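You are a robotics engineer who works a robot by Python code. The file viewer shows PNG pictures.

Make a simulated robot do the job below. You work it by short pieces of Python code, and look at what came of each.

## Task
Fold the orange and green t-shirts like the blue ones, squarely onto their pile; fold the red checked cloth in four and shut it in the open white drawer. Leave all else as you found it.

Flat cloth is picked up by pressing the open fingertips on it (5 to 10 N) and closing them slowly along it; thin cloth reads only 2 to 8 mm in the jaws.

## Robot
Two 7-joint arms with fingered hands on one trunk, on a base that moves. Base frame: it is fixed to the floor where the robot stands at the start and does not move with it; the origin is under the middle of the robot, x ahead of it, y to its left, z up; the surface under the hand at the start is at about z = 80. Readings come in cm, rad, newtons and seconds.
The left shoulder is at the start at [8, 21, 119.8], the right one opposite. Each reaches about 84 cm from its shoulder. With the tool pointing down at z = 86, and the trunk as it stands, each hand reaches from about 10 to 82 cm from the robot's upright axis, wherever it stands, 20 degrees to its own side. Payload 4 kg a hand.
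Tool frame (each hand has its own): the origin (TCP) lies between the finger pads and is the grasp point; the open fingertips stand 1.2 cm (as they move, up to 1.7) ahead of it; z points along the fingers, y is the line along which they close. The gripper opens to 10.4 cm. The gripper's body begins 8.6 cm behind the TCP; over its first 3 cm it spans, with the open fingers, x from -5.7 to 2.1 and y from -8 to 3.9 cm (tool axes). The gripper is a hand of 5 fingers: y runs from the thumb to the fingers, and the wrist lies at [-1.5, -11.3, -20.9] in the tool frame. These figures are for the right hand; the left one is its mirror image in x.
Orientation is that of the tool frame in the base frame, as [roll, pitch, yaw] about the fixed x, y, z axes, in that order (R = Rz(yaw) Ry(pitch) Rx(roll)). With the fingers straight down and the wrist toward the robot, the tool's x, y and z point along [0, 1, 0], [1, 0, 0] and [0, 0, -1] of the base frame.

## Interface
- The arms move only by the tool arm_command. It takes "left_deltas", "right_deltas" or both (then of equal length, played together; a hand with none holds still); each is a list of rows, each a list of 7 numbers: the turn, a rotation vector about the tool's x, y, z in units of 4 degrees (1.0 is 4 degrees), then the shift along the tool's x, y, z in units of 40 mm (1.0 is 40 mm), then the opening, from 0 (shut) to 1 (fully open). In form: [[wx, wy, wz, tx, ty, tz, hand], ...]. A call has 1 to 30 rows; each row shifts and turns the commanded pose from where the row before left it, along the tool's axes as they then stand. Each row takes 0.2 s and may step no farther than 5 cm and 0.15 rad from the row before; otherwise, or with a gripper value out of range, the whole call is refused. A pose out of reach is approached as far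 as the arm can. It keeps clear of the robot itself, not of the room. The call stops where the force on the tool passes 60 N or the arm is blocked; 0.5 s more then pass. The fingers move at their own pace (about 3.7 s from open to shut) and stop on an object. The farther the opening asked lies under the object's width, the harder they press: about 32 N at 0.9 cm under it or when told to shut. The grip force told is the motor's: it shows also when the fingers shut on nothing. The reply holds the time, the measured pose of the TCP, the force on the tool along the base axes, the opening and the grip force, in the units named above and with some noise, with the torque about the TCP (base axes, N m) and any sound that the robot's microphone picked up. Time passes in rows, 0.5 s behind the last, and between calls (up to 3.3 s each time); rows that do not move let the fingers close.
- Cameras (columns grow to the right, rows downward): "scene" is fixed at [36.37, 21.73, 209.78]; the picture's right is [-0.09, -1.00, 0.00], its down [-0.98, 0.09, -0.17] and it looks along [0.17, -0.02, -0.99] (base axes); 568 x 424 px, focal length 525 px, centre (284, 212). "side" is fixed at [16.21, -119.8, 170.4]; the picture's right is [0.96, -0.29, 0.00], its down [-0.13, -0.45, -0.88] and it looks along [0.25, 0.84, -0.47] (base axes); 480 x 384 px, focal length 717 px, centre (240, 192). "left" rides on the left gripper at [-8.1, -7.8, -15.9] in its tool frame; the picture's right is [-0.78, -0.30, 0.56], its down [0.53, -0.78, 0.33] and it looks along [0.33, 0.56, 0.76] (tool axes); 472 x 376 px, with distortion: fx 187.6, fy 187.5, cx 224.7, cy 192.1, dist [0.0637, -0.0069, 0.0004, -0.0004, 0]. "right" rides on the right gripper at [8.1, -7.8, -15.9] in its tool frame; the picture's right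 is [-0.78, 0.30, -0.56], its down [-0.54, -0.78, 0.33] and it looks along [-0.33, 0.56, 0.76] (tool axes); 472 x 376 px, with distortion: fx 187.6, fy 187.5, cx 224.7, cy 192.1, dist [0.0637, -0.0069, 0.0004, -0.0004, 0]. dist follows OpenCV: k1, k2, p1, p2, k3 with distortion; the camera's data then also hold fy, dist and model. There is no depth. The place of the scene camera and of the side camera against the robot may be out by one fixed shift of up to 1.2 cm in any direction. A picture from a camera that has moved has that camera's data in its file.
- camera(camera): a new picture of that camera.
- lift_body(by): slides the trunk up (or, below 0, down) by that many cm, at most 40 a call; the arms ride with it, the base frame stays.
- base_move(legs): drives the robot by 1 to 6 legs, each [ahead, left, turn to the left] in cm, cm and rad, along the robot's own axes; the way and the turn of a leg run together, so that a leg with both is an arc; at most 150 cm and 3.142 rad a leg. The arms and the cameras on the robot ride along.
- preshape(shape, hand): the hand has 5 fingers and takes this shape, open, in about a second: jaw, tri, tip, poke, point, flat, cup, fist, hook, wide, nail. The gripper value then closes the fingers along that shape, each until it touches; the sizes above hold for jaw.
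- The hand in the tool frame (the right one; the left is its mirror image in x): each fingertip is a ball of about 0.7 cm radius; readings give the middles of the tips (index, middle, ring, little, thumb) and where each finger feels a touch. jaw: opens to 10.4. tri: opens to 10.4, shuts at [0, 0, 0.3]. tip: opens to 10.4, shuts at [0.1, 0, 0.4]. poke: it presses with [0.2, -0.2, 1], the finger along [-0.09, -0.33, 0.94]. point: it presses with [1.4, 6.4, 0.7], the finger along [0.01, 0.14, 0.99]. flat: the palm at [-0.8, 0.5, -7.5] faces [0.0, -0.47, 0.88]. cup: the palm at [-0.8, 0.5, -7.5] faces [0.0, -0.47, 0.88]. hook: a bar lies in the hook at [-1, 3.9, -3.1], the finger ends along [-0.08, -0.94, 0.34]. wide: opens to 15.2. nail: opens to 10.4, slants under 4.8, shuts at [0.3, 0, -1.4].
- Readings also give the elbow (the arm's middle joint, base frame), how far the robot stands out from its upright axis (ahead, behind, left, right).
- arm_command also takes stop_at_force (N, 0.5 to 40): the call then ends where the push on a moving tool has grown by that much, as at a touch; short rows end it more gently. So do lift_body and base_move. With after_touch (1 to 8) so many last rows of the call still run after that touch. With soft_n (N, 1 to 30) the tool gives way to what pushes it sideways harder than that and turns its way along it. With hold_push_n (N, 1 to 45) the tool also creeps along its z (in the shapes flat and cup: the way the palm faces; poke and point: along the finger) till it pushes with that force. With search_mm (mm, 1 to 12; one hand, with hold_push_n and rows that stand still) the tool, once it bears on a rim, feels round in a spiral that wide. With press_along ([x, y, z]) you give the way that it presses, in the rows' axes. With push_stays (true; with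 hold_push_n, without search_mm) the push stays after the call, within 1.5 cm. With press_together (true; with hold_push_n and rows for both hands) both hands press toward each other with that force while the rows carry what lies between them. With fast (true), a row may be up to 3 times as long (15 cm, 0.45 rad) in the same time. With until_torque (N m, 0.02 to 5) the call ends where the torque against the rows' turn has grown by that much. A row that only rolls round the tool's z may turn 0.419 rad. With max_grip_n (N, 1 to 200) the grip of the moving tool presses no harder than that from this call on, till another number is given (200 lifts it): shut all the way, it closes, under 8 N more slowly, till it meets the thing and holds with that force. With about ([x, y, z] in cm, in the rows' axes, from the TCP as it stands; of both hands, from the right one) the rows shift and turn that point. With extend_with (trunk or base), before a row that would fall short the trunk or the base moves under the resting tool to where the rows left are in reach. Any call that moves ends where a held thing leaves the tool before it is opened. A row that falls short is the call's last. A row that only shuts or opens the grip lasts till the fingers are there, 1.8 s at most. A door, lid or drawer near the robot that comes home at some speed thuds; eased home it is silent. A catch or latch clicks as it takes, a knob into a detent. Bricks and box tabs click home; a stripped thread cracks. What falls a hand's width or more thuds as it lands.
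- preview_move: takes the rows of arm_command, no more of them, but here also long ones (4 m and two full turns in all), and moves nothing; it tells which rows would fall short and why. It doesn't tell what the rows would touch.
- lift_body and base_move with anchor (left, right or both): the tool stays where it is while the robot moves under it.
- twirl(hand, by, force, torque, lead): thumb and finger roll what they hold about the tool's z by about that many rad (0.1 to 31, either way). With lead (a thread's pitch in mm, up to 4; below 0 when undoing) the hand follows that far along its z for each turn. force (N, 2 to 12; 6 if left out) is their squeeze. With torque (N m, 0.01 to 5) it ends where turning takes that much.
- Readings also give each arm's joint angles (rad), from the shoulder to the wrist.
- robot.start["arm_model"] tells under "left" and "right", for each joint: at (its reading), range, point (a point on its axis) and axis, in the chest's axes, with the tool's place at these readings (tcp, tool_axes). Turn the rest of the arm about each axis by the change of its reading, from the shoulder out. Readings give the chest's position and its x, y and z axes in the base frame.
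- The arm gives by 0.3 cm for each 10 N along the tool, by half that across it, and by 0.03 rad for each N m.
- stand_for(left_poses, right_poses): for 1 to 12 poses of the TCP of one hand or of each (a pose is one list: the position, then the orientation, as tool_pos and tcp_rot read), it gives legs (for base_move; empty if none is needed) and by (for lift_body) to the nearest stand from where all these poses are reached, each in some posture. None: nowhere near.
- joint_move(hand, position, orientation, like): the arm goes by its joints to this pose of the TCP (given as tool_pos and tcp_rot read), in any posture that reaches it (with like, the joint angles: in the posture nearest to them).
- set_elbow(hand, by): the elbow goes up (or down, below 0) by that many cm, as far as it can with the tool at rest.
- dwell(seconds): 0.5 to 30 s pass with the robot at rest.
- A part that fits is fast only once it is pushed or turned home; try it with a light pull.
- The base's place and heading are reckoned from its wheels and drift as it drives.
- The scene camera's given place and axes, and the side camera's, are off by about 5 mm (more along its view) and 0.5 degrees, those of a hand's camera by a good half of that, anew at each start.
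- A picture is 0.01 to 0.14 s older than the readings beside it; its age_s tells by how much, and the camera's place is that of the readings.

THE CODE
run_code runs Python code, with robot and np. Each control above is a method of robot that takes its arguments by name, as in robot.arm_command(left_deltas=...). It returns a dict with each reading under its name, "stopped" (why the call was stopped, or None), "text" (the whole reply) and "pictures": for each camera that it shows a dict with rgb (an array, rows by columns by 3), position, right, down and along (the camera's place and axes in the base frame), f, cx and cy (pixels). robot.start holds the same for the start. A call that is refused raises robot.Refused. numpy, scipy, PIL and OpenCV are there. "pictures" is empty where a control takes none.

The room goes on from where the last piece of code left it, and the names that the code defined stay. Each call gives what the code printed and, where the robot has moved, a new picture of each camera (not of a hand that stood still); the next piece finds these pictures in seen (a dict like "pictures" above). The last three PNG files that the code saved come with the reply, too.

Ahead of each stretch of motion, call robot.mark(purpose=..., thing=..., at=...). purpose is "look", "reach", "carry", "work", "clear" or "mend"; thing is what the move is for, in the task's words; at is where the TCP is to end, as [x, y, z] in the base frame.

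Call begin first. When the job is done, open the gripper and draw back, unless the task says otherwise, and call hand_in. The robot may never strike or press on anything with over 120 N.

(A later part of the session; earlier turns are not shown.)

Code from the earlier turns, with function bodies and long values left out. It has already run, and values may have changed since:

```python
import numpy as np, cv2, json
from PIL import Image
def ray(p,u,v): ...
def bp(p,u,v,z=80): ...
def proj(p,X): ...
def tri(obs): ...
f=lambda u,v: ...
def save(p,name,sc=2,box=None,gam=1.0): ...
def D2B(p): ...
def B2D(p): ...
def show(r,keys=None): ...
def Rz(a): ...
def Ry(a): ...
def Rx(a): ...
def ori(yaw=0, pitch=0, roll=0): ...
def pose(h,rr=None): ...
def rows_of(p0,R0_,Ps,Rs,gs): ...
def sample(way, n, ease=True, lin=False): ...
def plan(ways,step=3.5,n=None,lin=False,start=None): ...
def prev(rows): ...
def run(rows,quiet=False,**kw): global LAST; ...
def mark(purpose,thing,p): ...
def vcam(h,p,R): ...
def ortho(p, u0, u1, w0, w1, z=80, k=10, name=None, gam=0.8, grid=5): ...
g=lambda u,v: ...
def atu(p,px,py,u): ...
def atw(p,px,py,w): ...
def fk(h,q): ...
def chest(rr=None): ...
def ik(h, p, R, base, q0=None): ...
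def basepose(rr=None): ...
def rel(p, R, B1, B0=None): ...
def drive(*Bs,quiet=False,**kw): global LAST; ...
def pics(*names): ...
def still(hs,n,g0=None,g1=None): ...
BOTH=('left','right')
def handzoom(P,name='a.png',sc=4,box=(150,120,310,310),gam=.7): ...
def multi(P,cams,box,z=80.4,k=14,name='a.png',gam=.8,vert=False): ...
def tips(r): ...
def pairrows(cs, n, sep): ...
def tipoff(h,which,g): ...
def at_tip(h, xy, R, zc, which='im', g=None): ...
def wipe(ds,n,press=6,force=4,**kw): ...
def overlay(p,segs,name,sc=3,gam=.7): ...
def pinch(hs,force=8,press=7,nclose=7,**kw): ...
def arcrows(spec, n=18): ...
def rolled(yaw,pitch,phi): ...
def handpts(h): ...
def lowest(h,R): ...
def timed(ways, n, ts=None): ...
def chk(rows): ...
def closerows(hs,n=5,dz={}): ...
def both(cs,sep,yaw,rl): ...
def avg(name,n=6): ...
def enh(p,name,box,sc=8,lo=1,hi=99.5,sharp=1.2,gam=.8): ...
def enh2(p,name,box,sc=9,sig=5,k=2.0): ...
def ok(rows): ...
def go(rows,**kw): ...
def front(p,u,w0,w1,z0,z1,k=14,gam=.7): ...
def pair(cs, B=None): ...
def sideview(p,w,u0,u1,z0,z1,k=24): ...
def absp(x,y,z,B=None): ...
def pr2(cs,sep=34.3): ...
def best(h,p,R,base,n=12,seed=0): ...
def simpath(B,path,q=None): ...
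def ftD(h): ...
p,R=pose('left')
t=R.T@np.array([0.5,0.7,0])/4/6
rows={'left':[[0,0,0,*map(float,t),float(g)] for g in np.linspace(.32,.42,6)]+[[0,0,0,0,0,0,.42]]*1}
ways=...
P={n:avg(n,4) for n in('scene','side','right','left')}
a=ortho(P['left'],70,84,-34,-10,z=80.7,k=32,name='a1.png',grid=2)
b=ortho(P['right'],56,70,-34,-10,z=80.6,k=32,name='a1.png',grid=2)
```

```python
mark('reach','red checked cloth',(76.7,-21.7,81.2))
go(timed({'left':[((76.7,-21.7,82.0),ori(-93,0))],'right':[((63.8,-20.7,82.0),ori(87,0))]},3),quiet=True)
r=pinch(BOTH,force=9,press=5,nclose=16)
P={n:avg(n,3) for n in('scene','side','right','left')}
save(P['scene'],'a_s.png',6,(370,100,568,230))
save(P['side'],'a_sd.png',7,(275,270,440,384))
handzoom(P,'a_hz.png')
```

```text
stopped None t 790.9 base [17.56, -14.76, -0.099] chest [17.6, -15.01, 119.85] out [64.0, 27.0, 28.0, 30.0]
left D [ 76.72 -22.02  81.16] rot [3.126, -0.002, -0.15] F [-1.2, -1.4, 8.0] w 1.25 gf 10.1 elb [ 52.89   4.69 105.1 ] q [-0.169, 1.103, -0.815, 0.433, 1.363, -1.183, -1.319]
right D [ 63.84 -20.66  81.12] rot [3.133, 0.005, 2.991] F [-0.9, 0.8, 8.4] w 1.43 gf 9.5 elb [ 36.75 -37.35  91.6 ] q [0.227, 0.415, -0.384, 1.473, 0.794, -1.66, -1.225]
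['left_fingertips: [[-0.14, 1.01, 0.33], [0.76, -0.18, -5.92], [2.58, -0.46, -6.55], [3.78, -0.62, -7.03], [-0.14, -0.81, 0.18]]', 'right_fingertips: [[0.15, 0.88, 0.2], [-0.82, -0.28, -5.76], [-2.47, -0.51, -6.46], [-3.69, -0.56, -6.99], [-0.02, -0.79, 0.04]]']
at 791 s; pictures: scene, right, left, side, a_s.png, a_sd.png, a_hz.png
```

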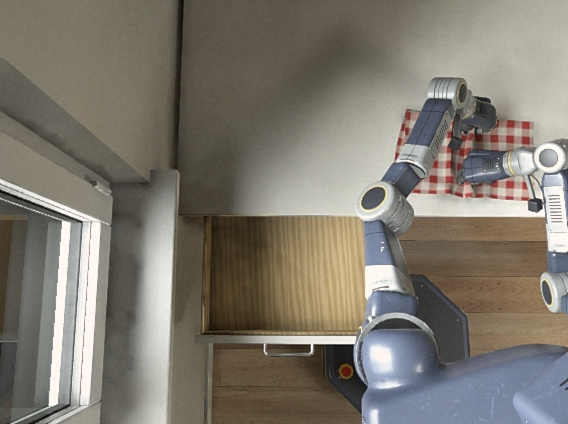

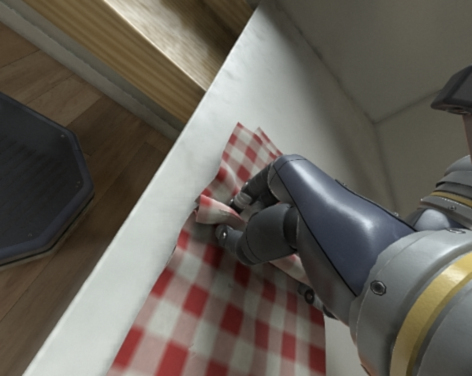

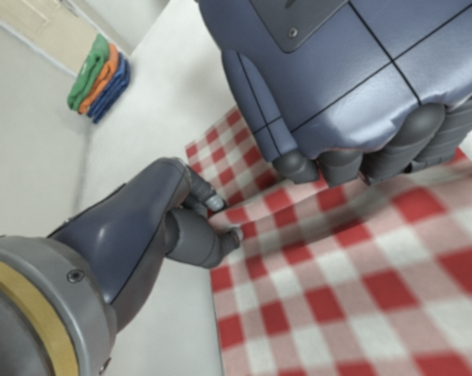

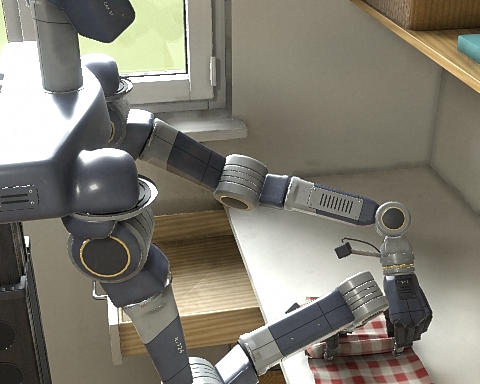

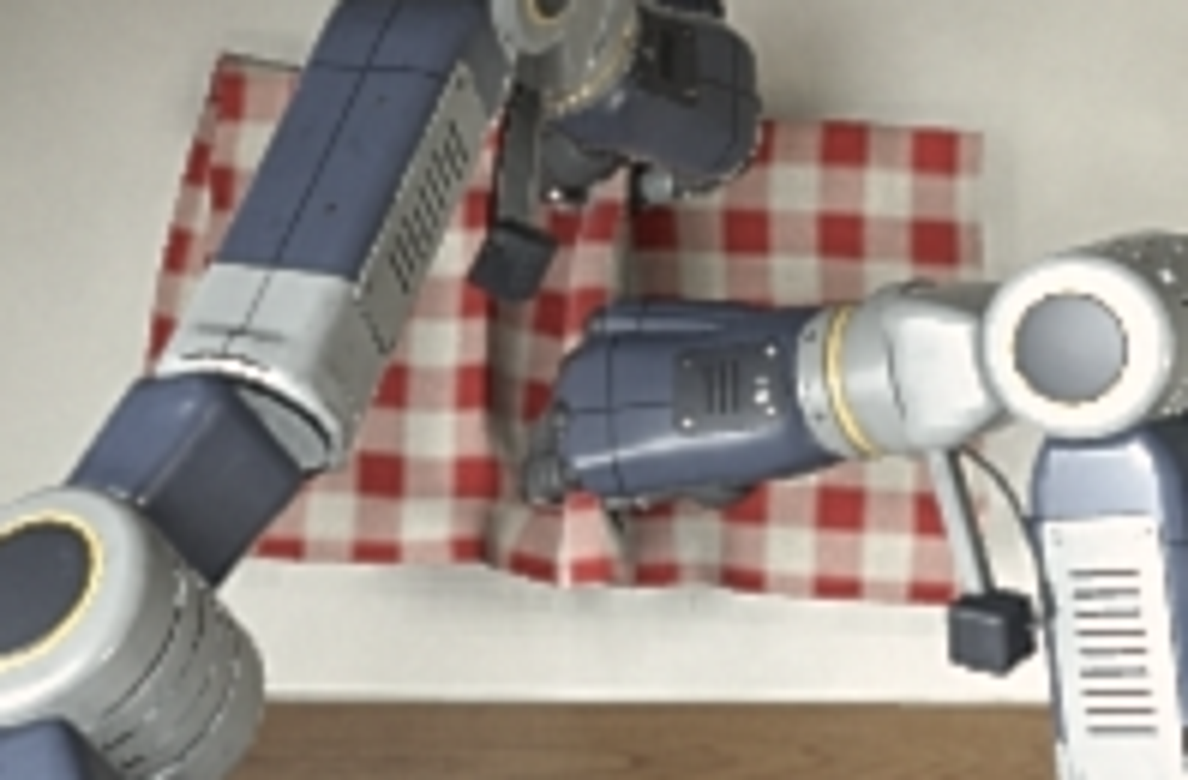

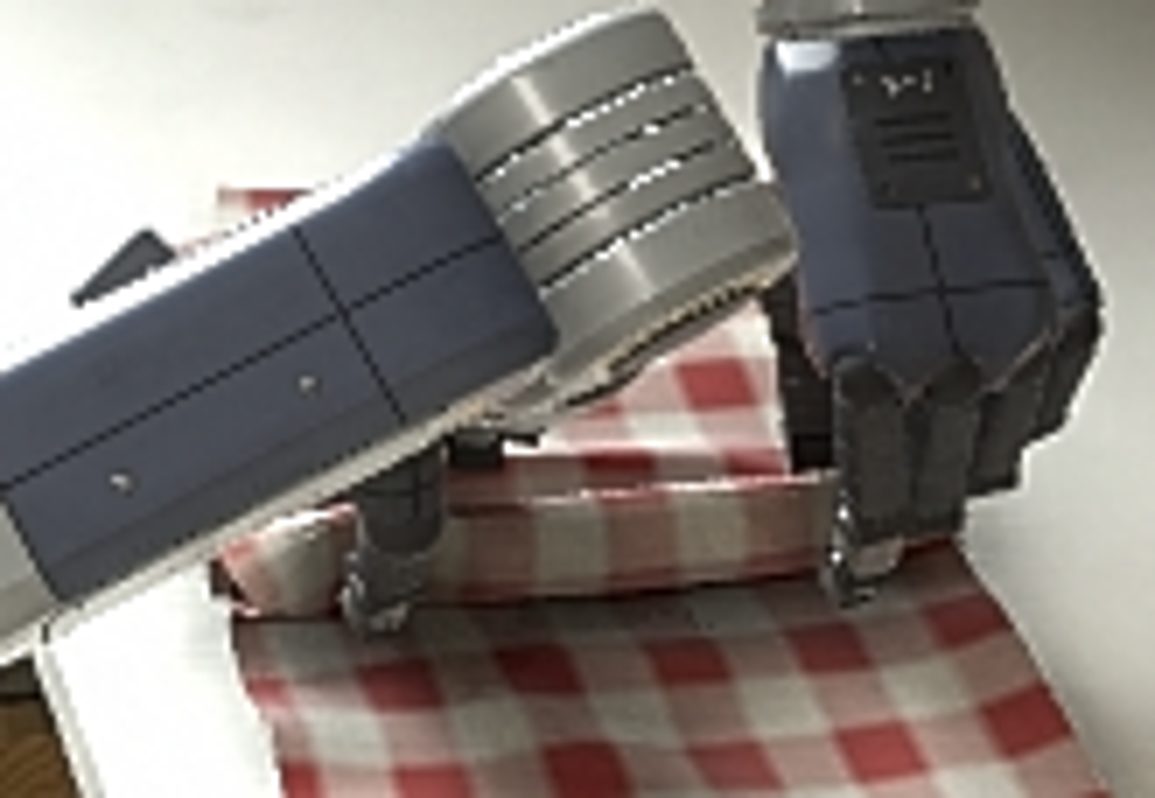

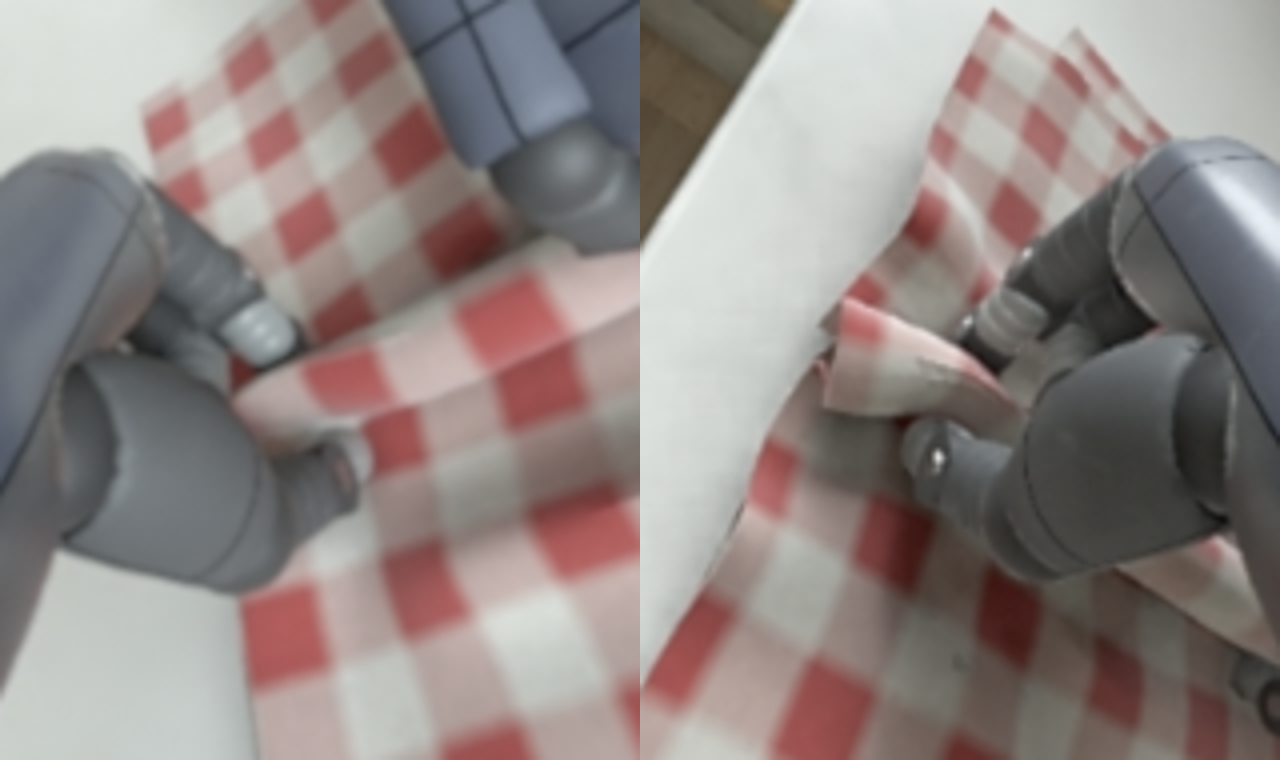

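```python
mark('work','red checked cloth',(76.6,-21.6,87))
r=go(timed({'left':[((76.5,-21.7,87),ori(-93,0))],'right':[((63.8,-20.9,87),ori(87,0))]},7))
P={n:avg(n,4) for n in('scene','side','right','left')}
save(P['scene'],'a_s.png',6,(370,100,568,230))
save(P['side'],'a_sd.png',7,(275,270,440,384))
save(P['right'],'a_r.png',6,(130,100,300,280))
```

```text
stopped None t 792.6 base [17.56, -14.76, -0.099] chest [17.84, -15.05, 119.84] out [65.0, 27.0, 28.0, 30.0]
left D [ 76.5  -21.47  86.29] rot [-3.131, 0.003, -0.15] F [0.1, -0.2, -1.6] w 1.15 gf 10.1 elb [ 53.44   6.35 105.9 ] q [-0.105, 1.131, -0.831, 0.616, 1.307, -1.29, -1.157]
right D [ 63.76 -20.87  86.61] rot [-3.138, 0.0, 2.993] F [-0.6, 0.8, -1.9] w 1.28 gf 10.1 elb [ 38.98 -37.64  92.6 ] q [0.213, 0.496, -0.368, 1.574, 0.829, -1.796, -1.098]
at 793 s; pictures: scene, right, left, side, a_s.png, a_sd.png, a_r.png
```

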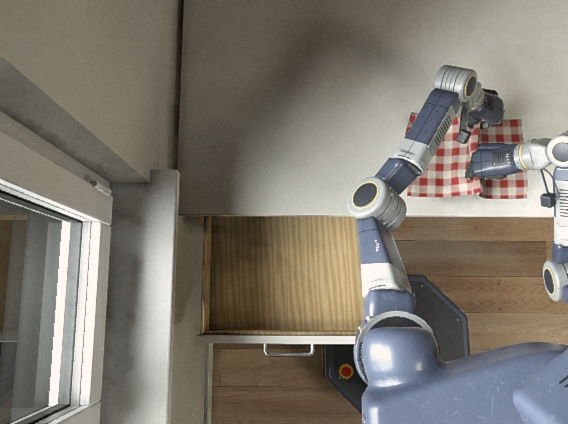

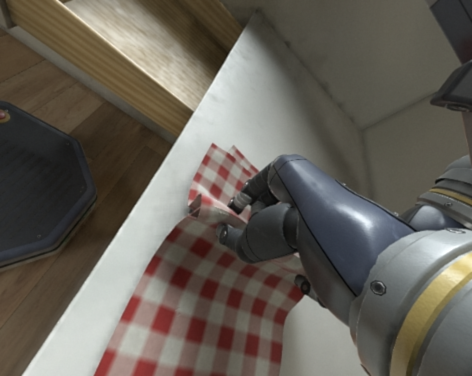

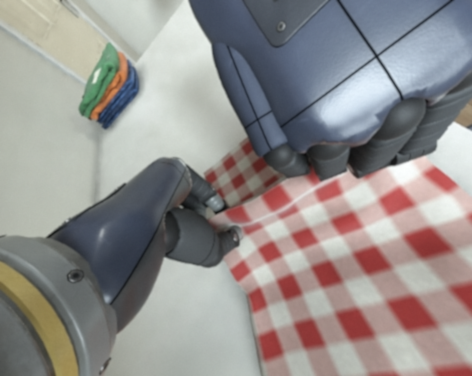

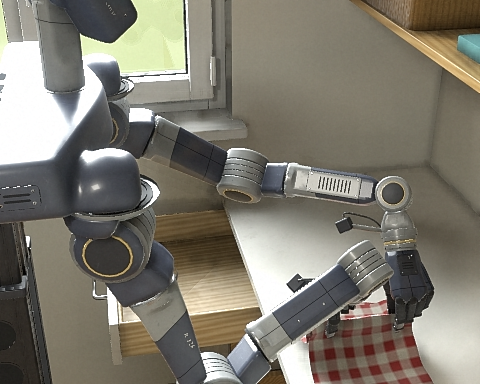

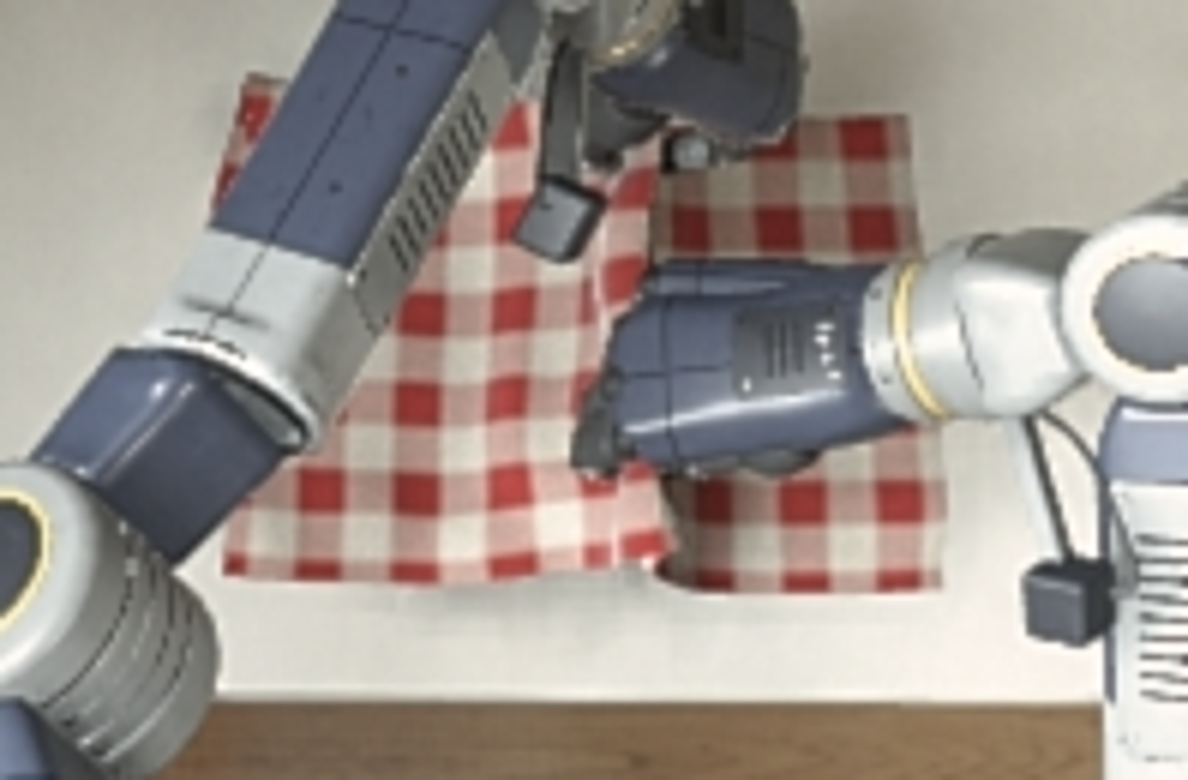

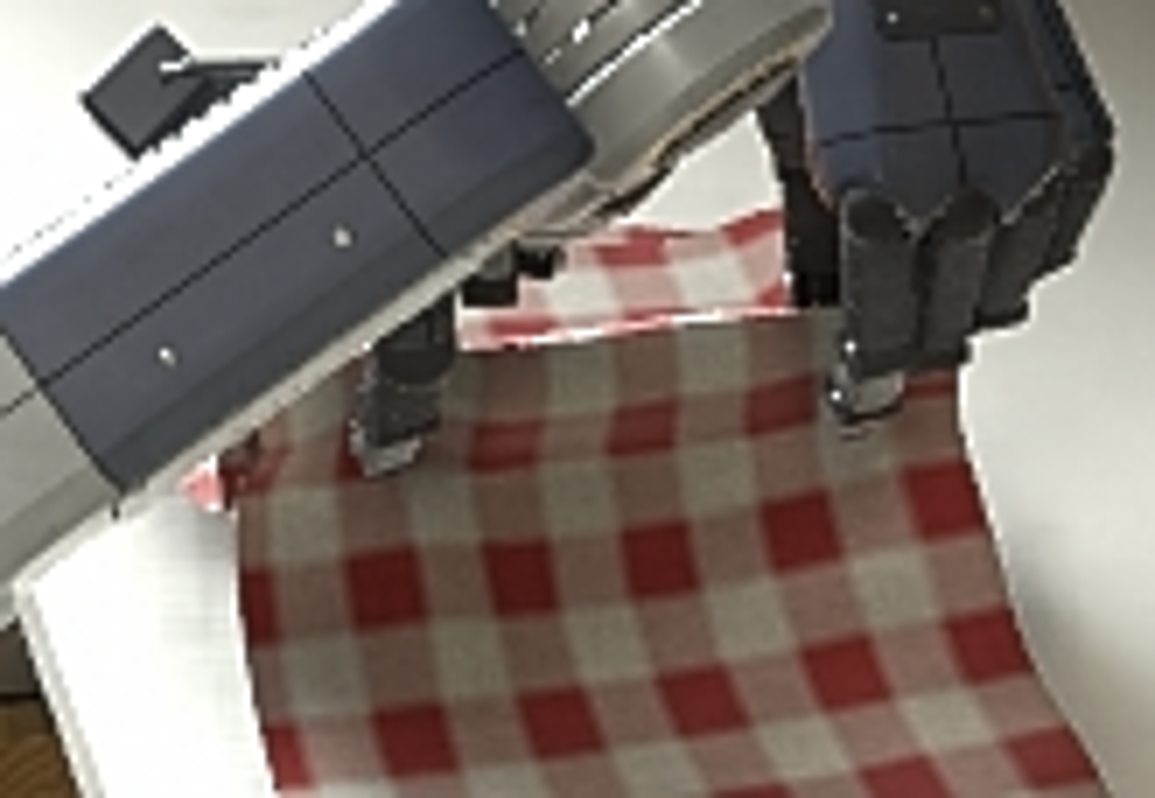

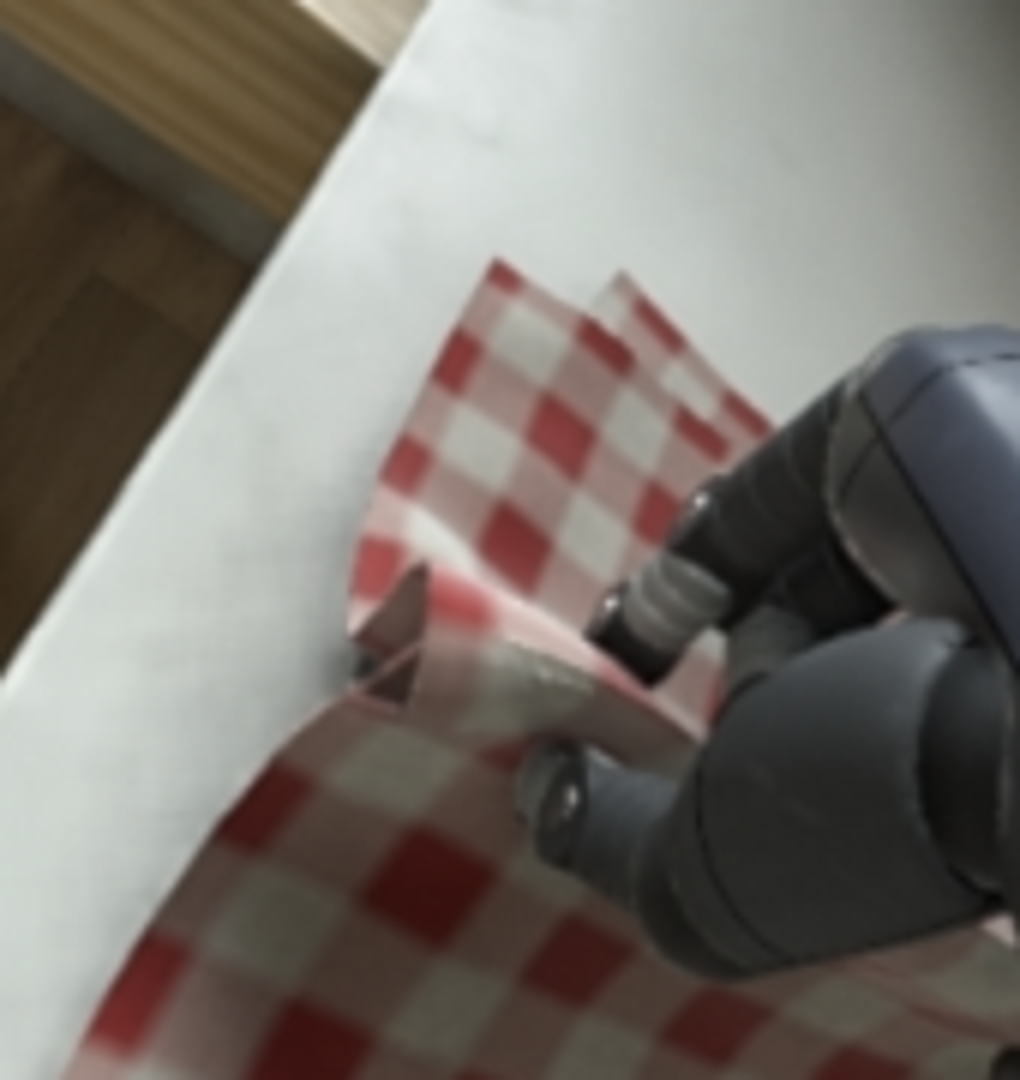

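```python
mark('work','red checked cloth',(75.4,-21.3,100.5))
ways={'left':[((76.5,-21.5,94),ori(-91,0)),((75.4,-21.3,100.8),ori(-90,0))],
      'right':[((63.8,-21.1,94),ori(89,0)),((62.7,-21.3,100.8),ori(90,0))]}
r=go(timed(ways,16,ts=[.5,1]))
P={n:avg(n,3) for n in('scene','side','right','left')}
save(P['side'],'a_sd.png',5,(255,190,440,384))
save(P['right'],'a_r.png',5,(110,130,320,340))
save(P['left'],'a_l.png',5,(170,130,400,340))
```

```text
stopped None t 796.5 base [17.56, -14.76, -0.099] chest [17.85, -15.06, 119.75] out [63.0, 27.0, 29.0, 37.0]
left D [ 75.4  -21.39 100.81] rot [-3.138, -0.002, -0.094] F [-0.6, 0.1, -2.0] w 1.15 gf 10.2 elb [ 55.46   8.25 110.6 ] q [-0.03, 1.307, -0.817, 0.871, 1.333, -1.487, -0.84]
right D [ 62.8  -21.33 100.74] rot [-3.138, -0.002, 3.046] F [0.0, 0.9, -2.7] w 1.28 gf 9.8 elb [ 47.01 -43.8   99.7 ] q [0.389, 0.894, -0.604, 1.672, 1.255, -1.925, -0.717]
at 798 s; pictures: scene, right, left, side, a_sd.png, a_r.png, a_l.png
```

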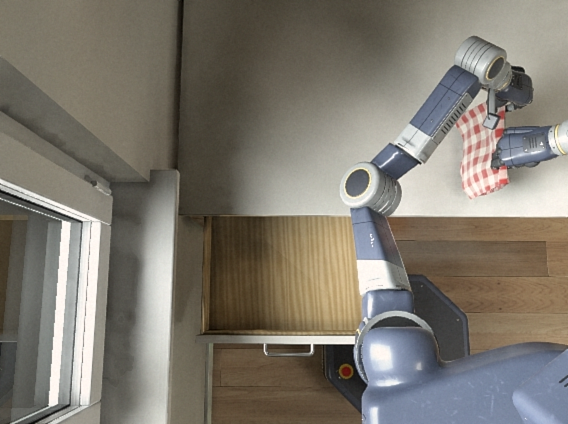

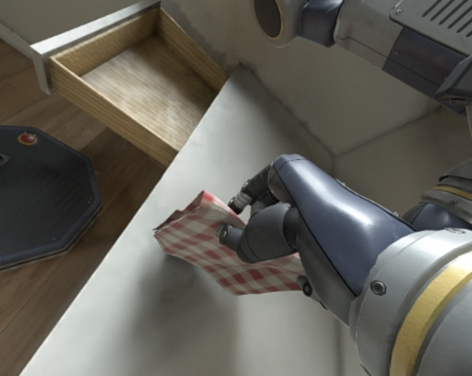

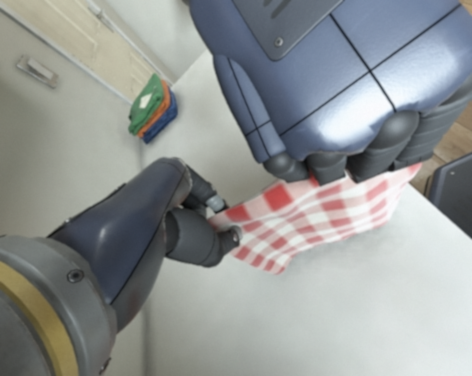

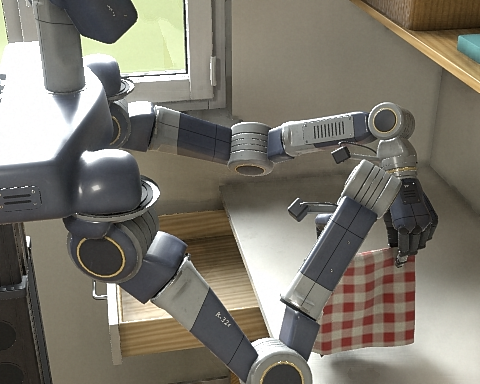

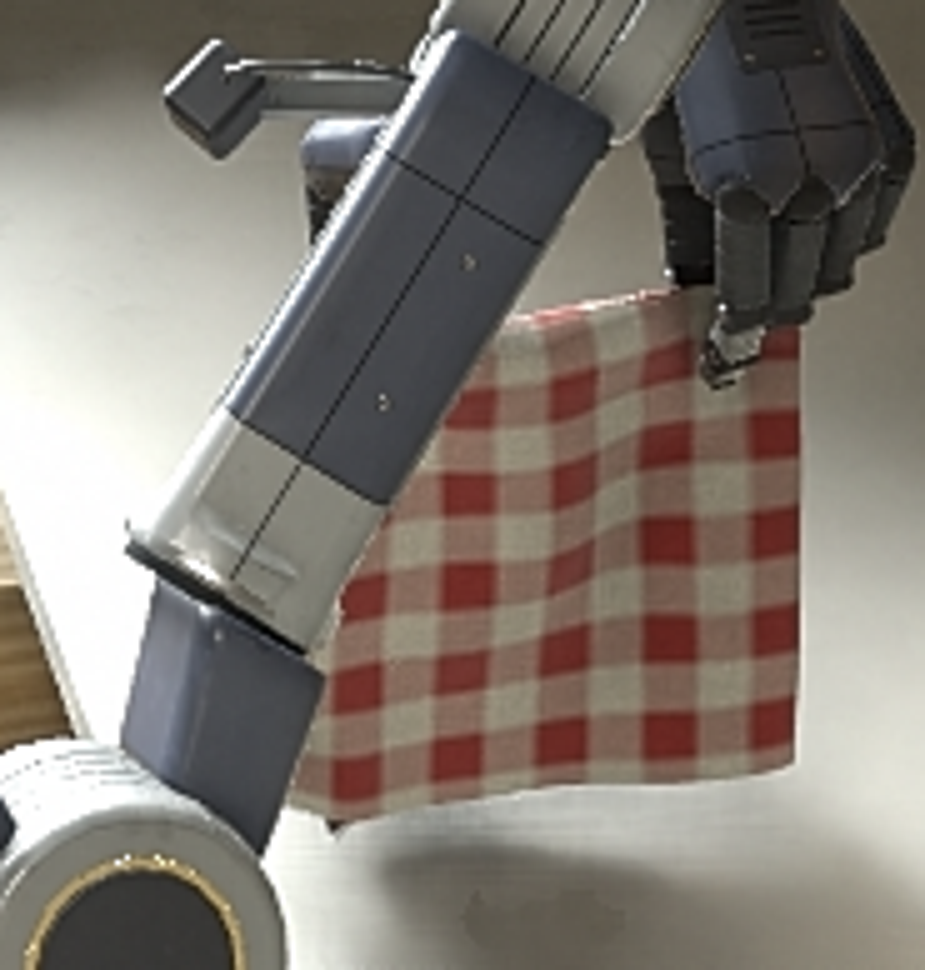

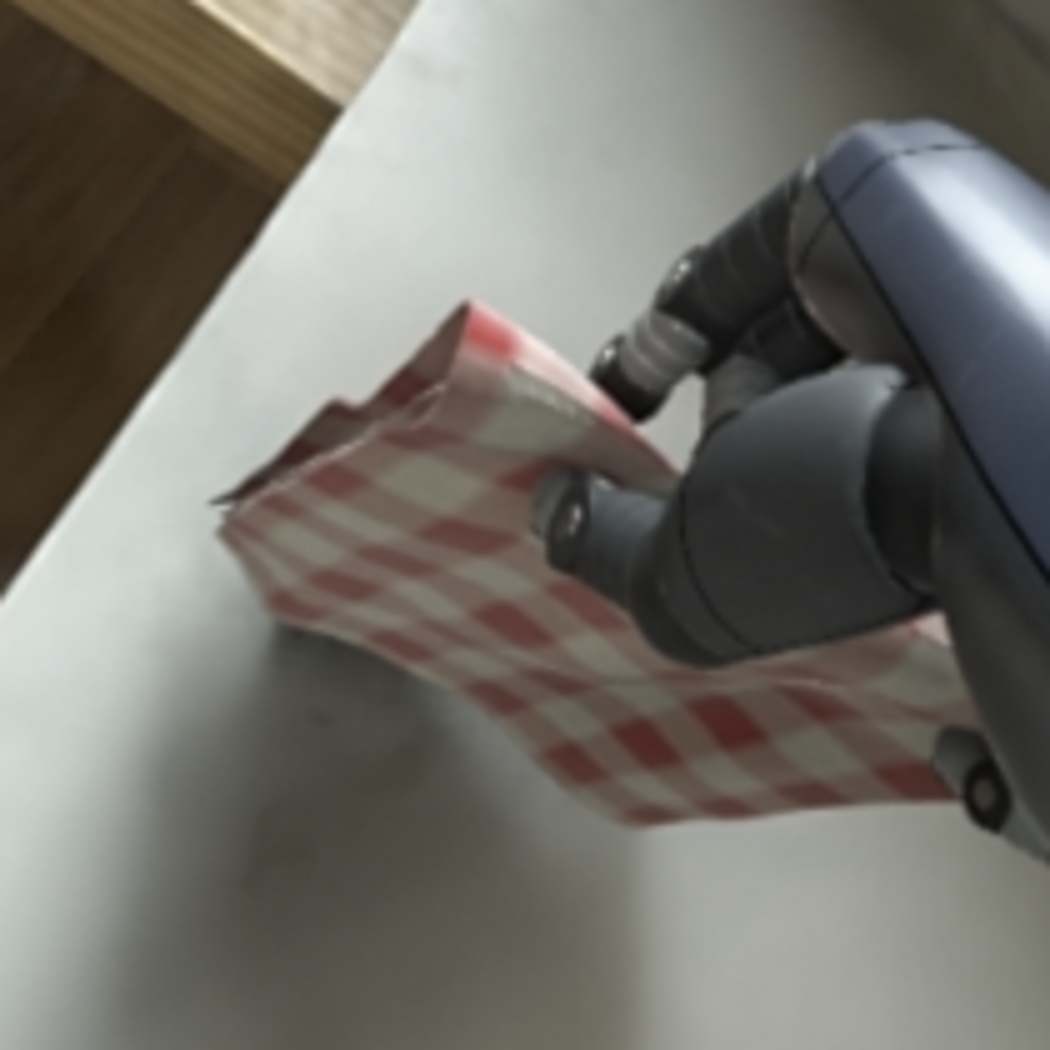

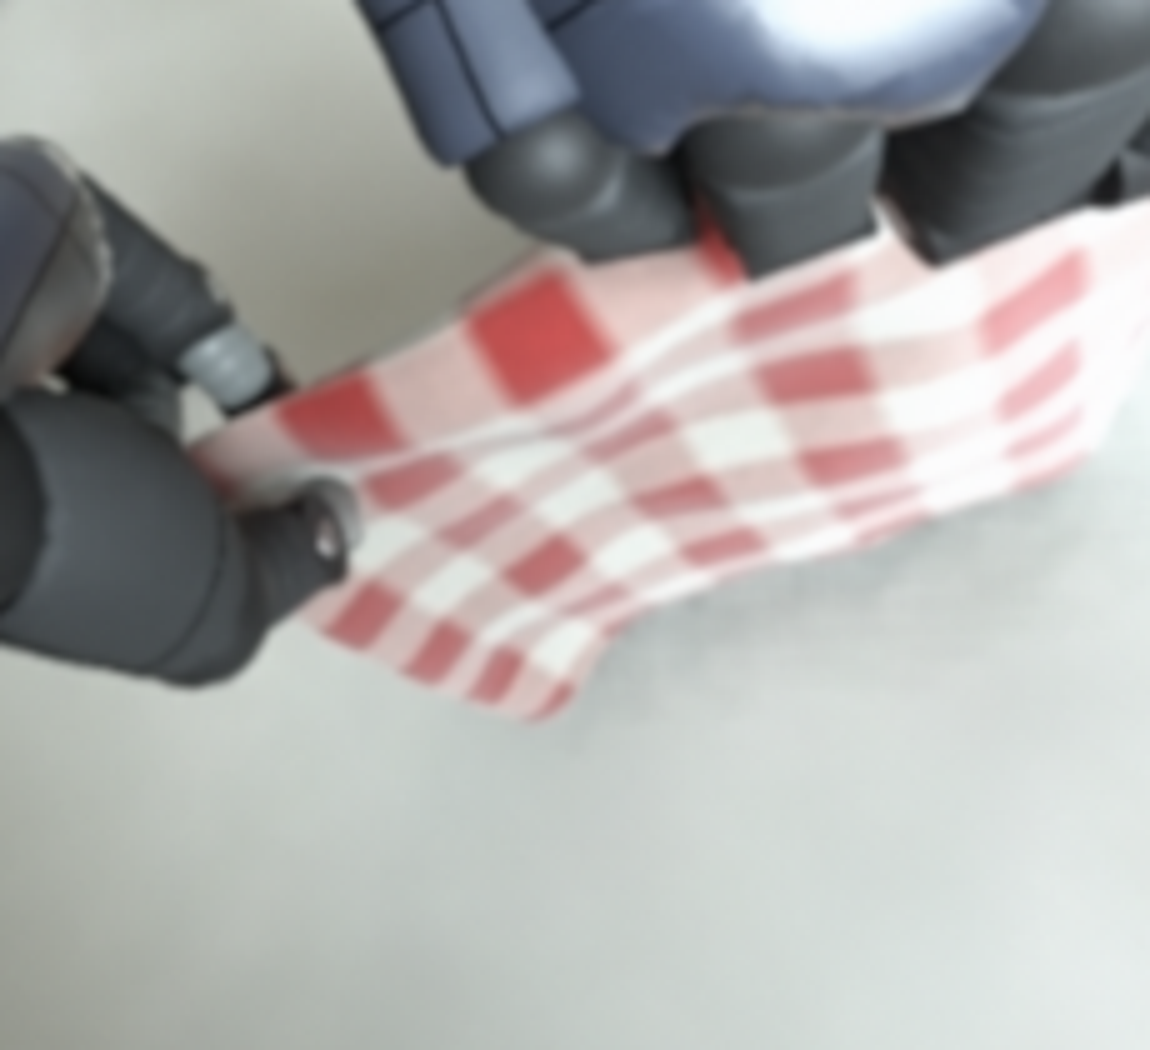

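```python
save(P['right'],'a_r.png',5,(20,0,250,180))
save(P['side'],'a_sd.png',6,(80,200,280,375))
save(P['scene'],'a_s.png',6,(190,205,390,365))
```

```text
at 798 s; pictures: a_r.png, a_sd.png, a_s.png
```

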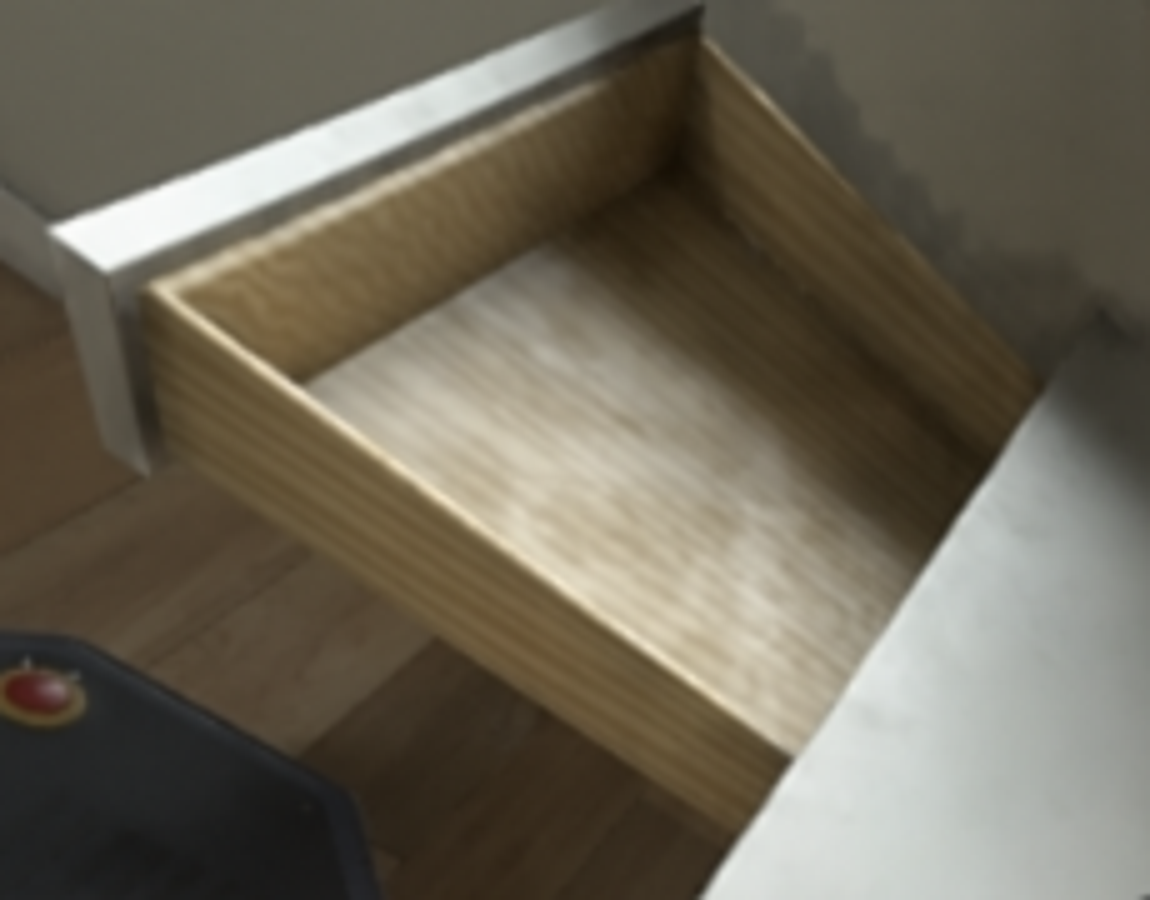

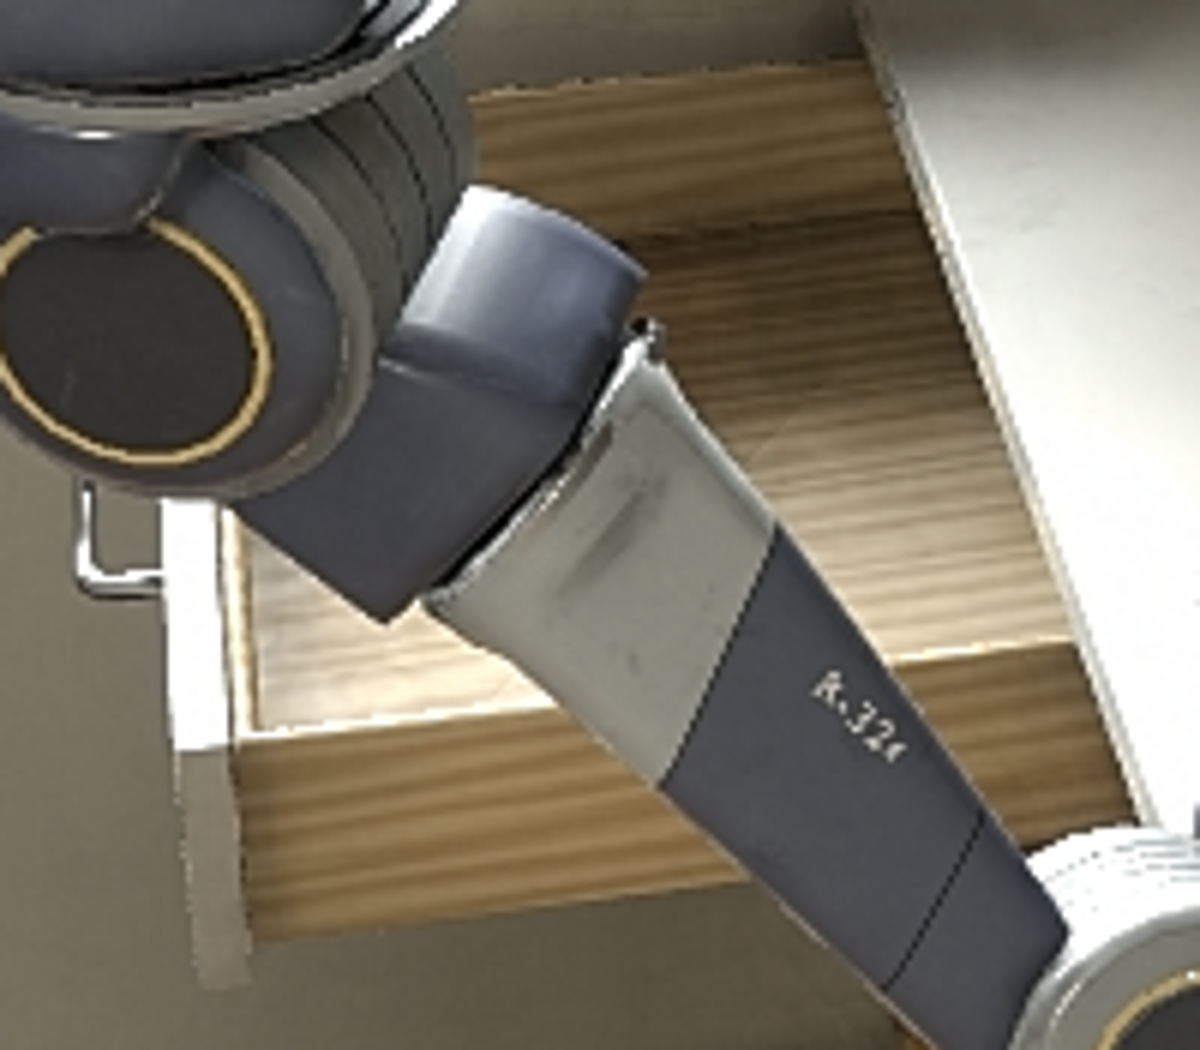

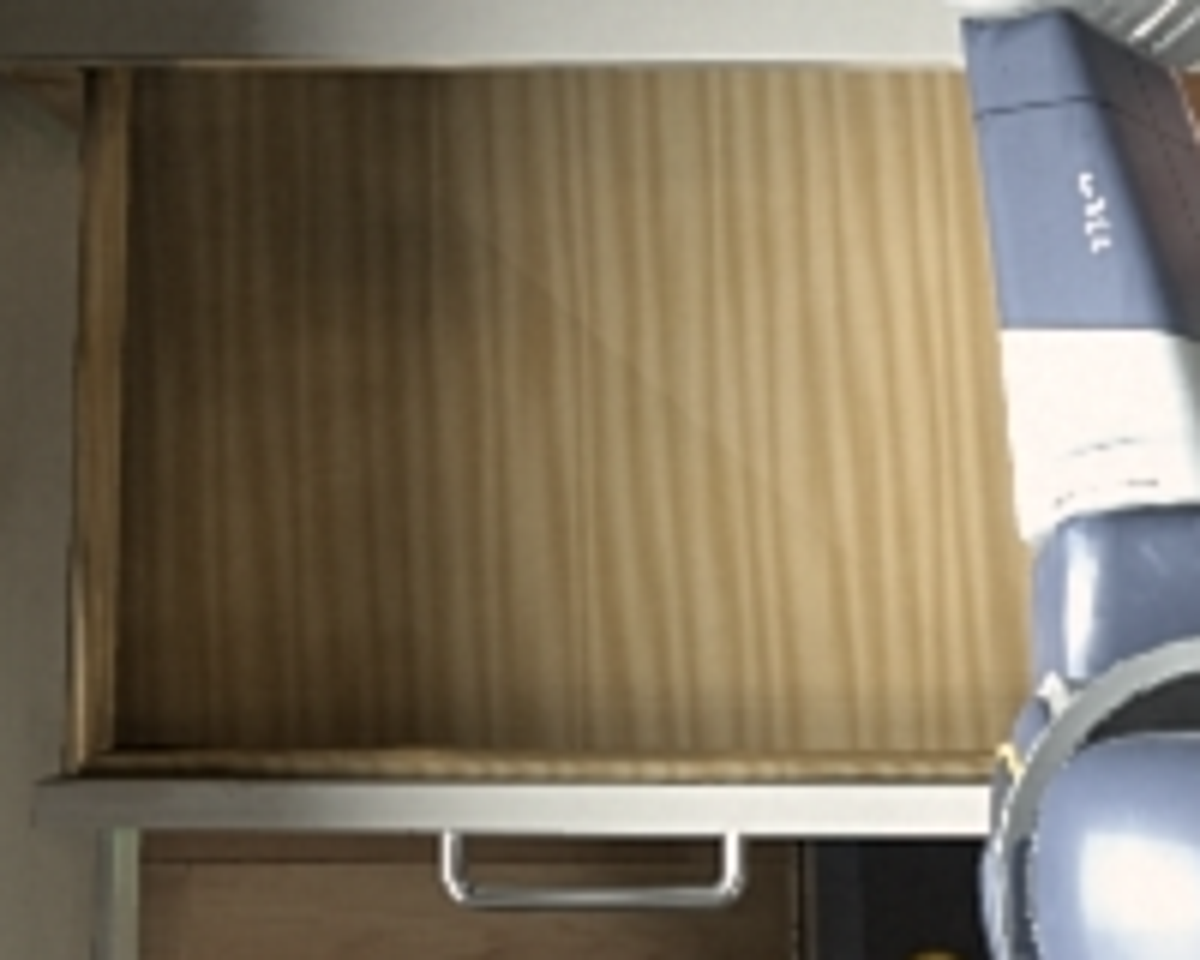

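```python
def rp(x,y): return (P['right'],20+x/5-.5,y/5-.5)
def sp(x,y): return (P['side'],80+x/6-.5,200+y/6-.5)
def cp(x,y): return (P['scene'],190+x/6-.5,205+y/6-.5)
def T(n,*o):
    X,e=tri(list(o));print(n,B2D(X).round(1),e)
T('panel top right inner',rp(108,270),sp(232,745))
T('panel top right outer',rp(50,232),sp(175,750))
T('panel bottom right inner',rp(148,474),sp(252,983))
T('box top right',rp(150,286),sp(236,742))
T('box bottom right',rp(165,455),sp(250,945))
T('floor front left',rp(682,165),cp(115,748))
T('box top front left',rp(700,40),cp(80,772))
T('panel top left inner',rp(703,3),cp(37,782))
print('floor by side at w=45',atw(P['side'],80+770/6-.5,200+226/6-.5,45.0),atw(P['side'],80+770/6-.5,200+72/6-.5,45.3))
```

```text
panel top right inner [25.6  2.8 76.1] [array([-0.1, -0.7]), array([0.3, 0.5])]
panel top right outer [23.7  2.9 76. ] [array([-0.2, -1.3]), array([0.5, 0.9])]
panel bottom right inner [25.5  2.7 65.5] [array([-0.3, -1. ]), array([0.6, 0.8])]
box top right [25.7  4.4 74.9] [array([-0.1, -0.9]), array([0.4, 0.7])]
box bottom right [25.6  3.7 66.3] [array([-0.3, -1.4]), array([0.8, 1.2])]
floor front left [27.9 45.1 69.2] [array([-3.2, -2.2]), array([-1.2, -3.9])]
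box top front left [27.1 45.5 76.2] [array([-2.9, -2.2]), array([-1.1, -3.5])]
panel top left inner [26.5 47.  77.3] [array([-2.1, -1.6]), array([-0.8, -2.5])]
floor by side at w=45 [50.71 45.   68.61] [50.92 45.3  76.37]
at 798 s; pictures: none, as the robot has not moved
```

```python
mark('carry','red checked cloth',(46.8,-2.5,91))
drive((1,-4,0),quiet=True);print(basepose(),pose('left')[0],pose('right')[0])
def ln(cs,sep=12.8):
    return {'left':[((u+sep,w,z),ori(-90,t)) for u,w,z,t in cs],'right':[((u,w,z),ori(90,-t)) for u,w,z,t in cs]}
r=go(timed(ln([(38,-9,100,0),(34.5,-5.5,96,0),(34,-2,90.5,0)]),14,ts=[.35,.65,1]))
P={n:avg(n,3) for n in('scene','side','right','left')}
save(P['side'],'a_sd.png',5,(60,190,280,384))
```

```text
[ 0.77 -4.25 -0.06] [ 57.34 -12.43 100.67] [ 44.74 -12.38 100.72]
stopped None t 804.1 base [0.37, -4.3, -0.097] chest [0.66, -4.29, 119.74] out [52.0, 27.0, 38.0, 38.0]
left D [46.72 -2.07 90.52] rot [-3.138, 0.002, -0.096] F [-0.7, -0.4, -0.3] w 1.15 gf 9.9 elb [27.46 26.76 98.4 ] q [0.421, 0.819, -0.946, 1.522, 1.192, -1.546, -0.813]
right D [34.01 -1.94 90.5 ] rot [3.138, 0.0, 3.044] F [0.0, 1.2, 0.7] w 1.28 gf 9.4 elb [ 22.45 -34.91  94.8 ] q [0.497, 0.614, -1.178, 1.955, 1.007, -1.545, -0.496]
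at 805 s; pictures: scene, right, left, side, a_sd.png
```

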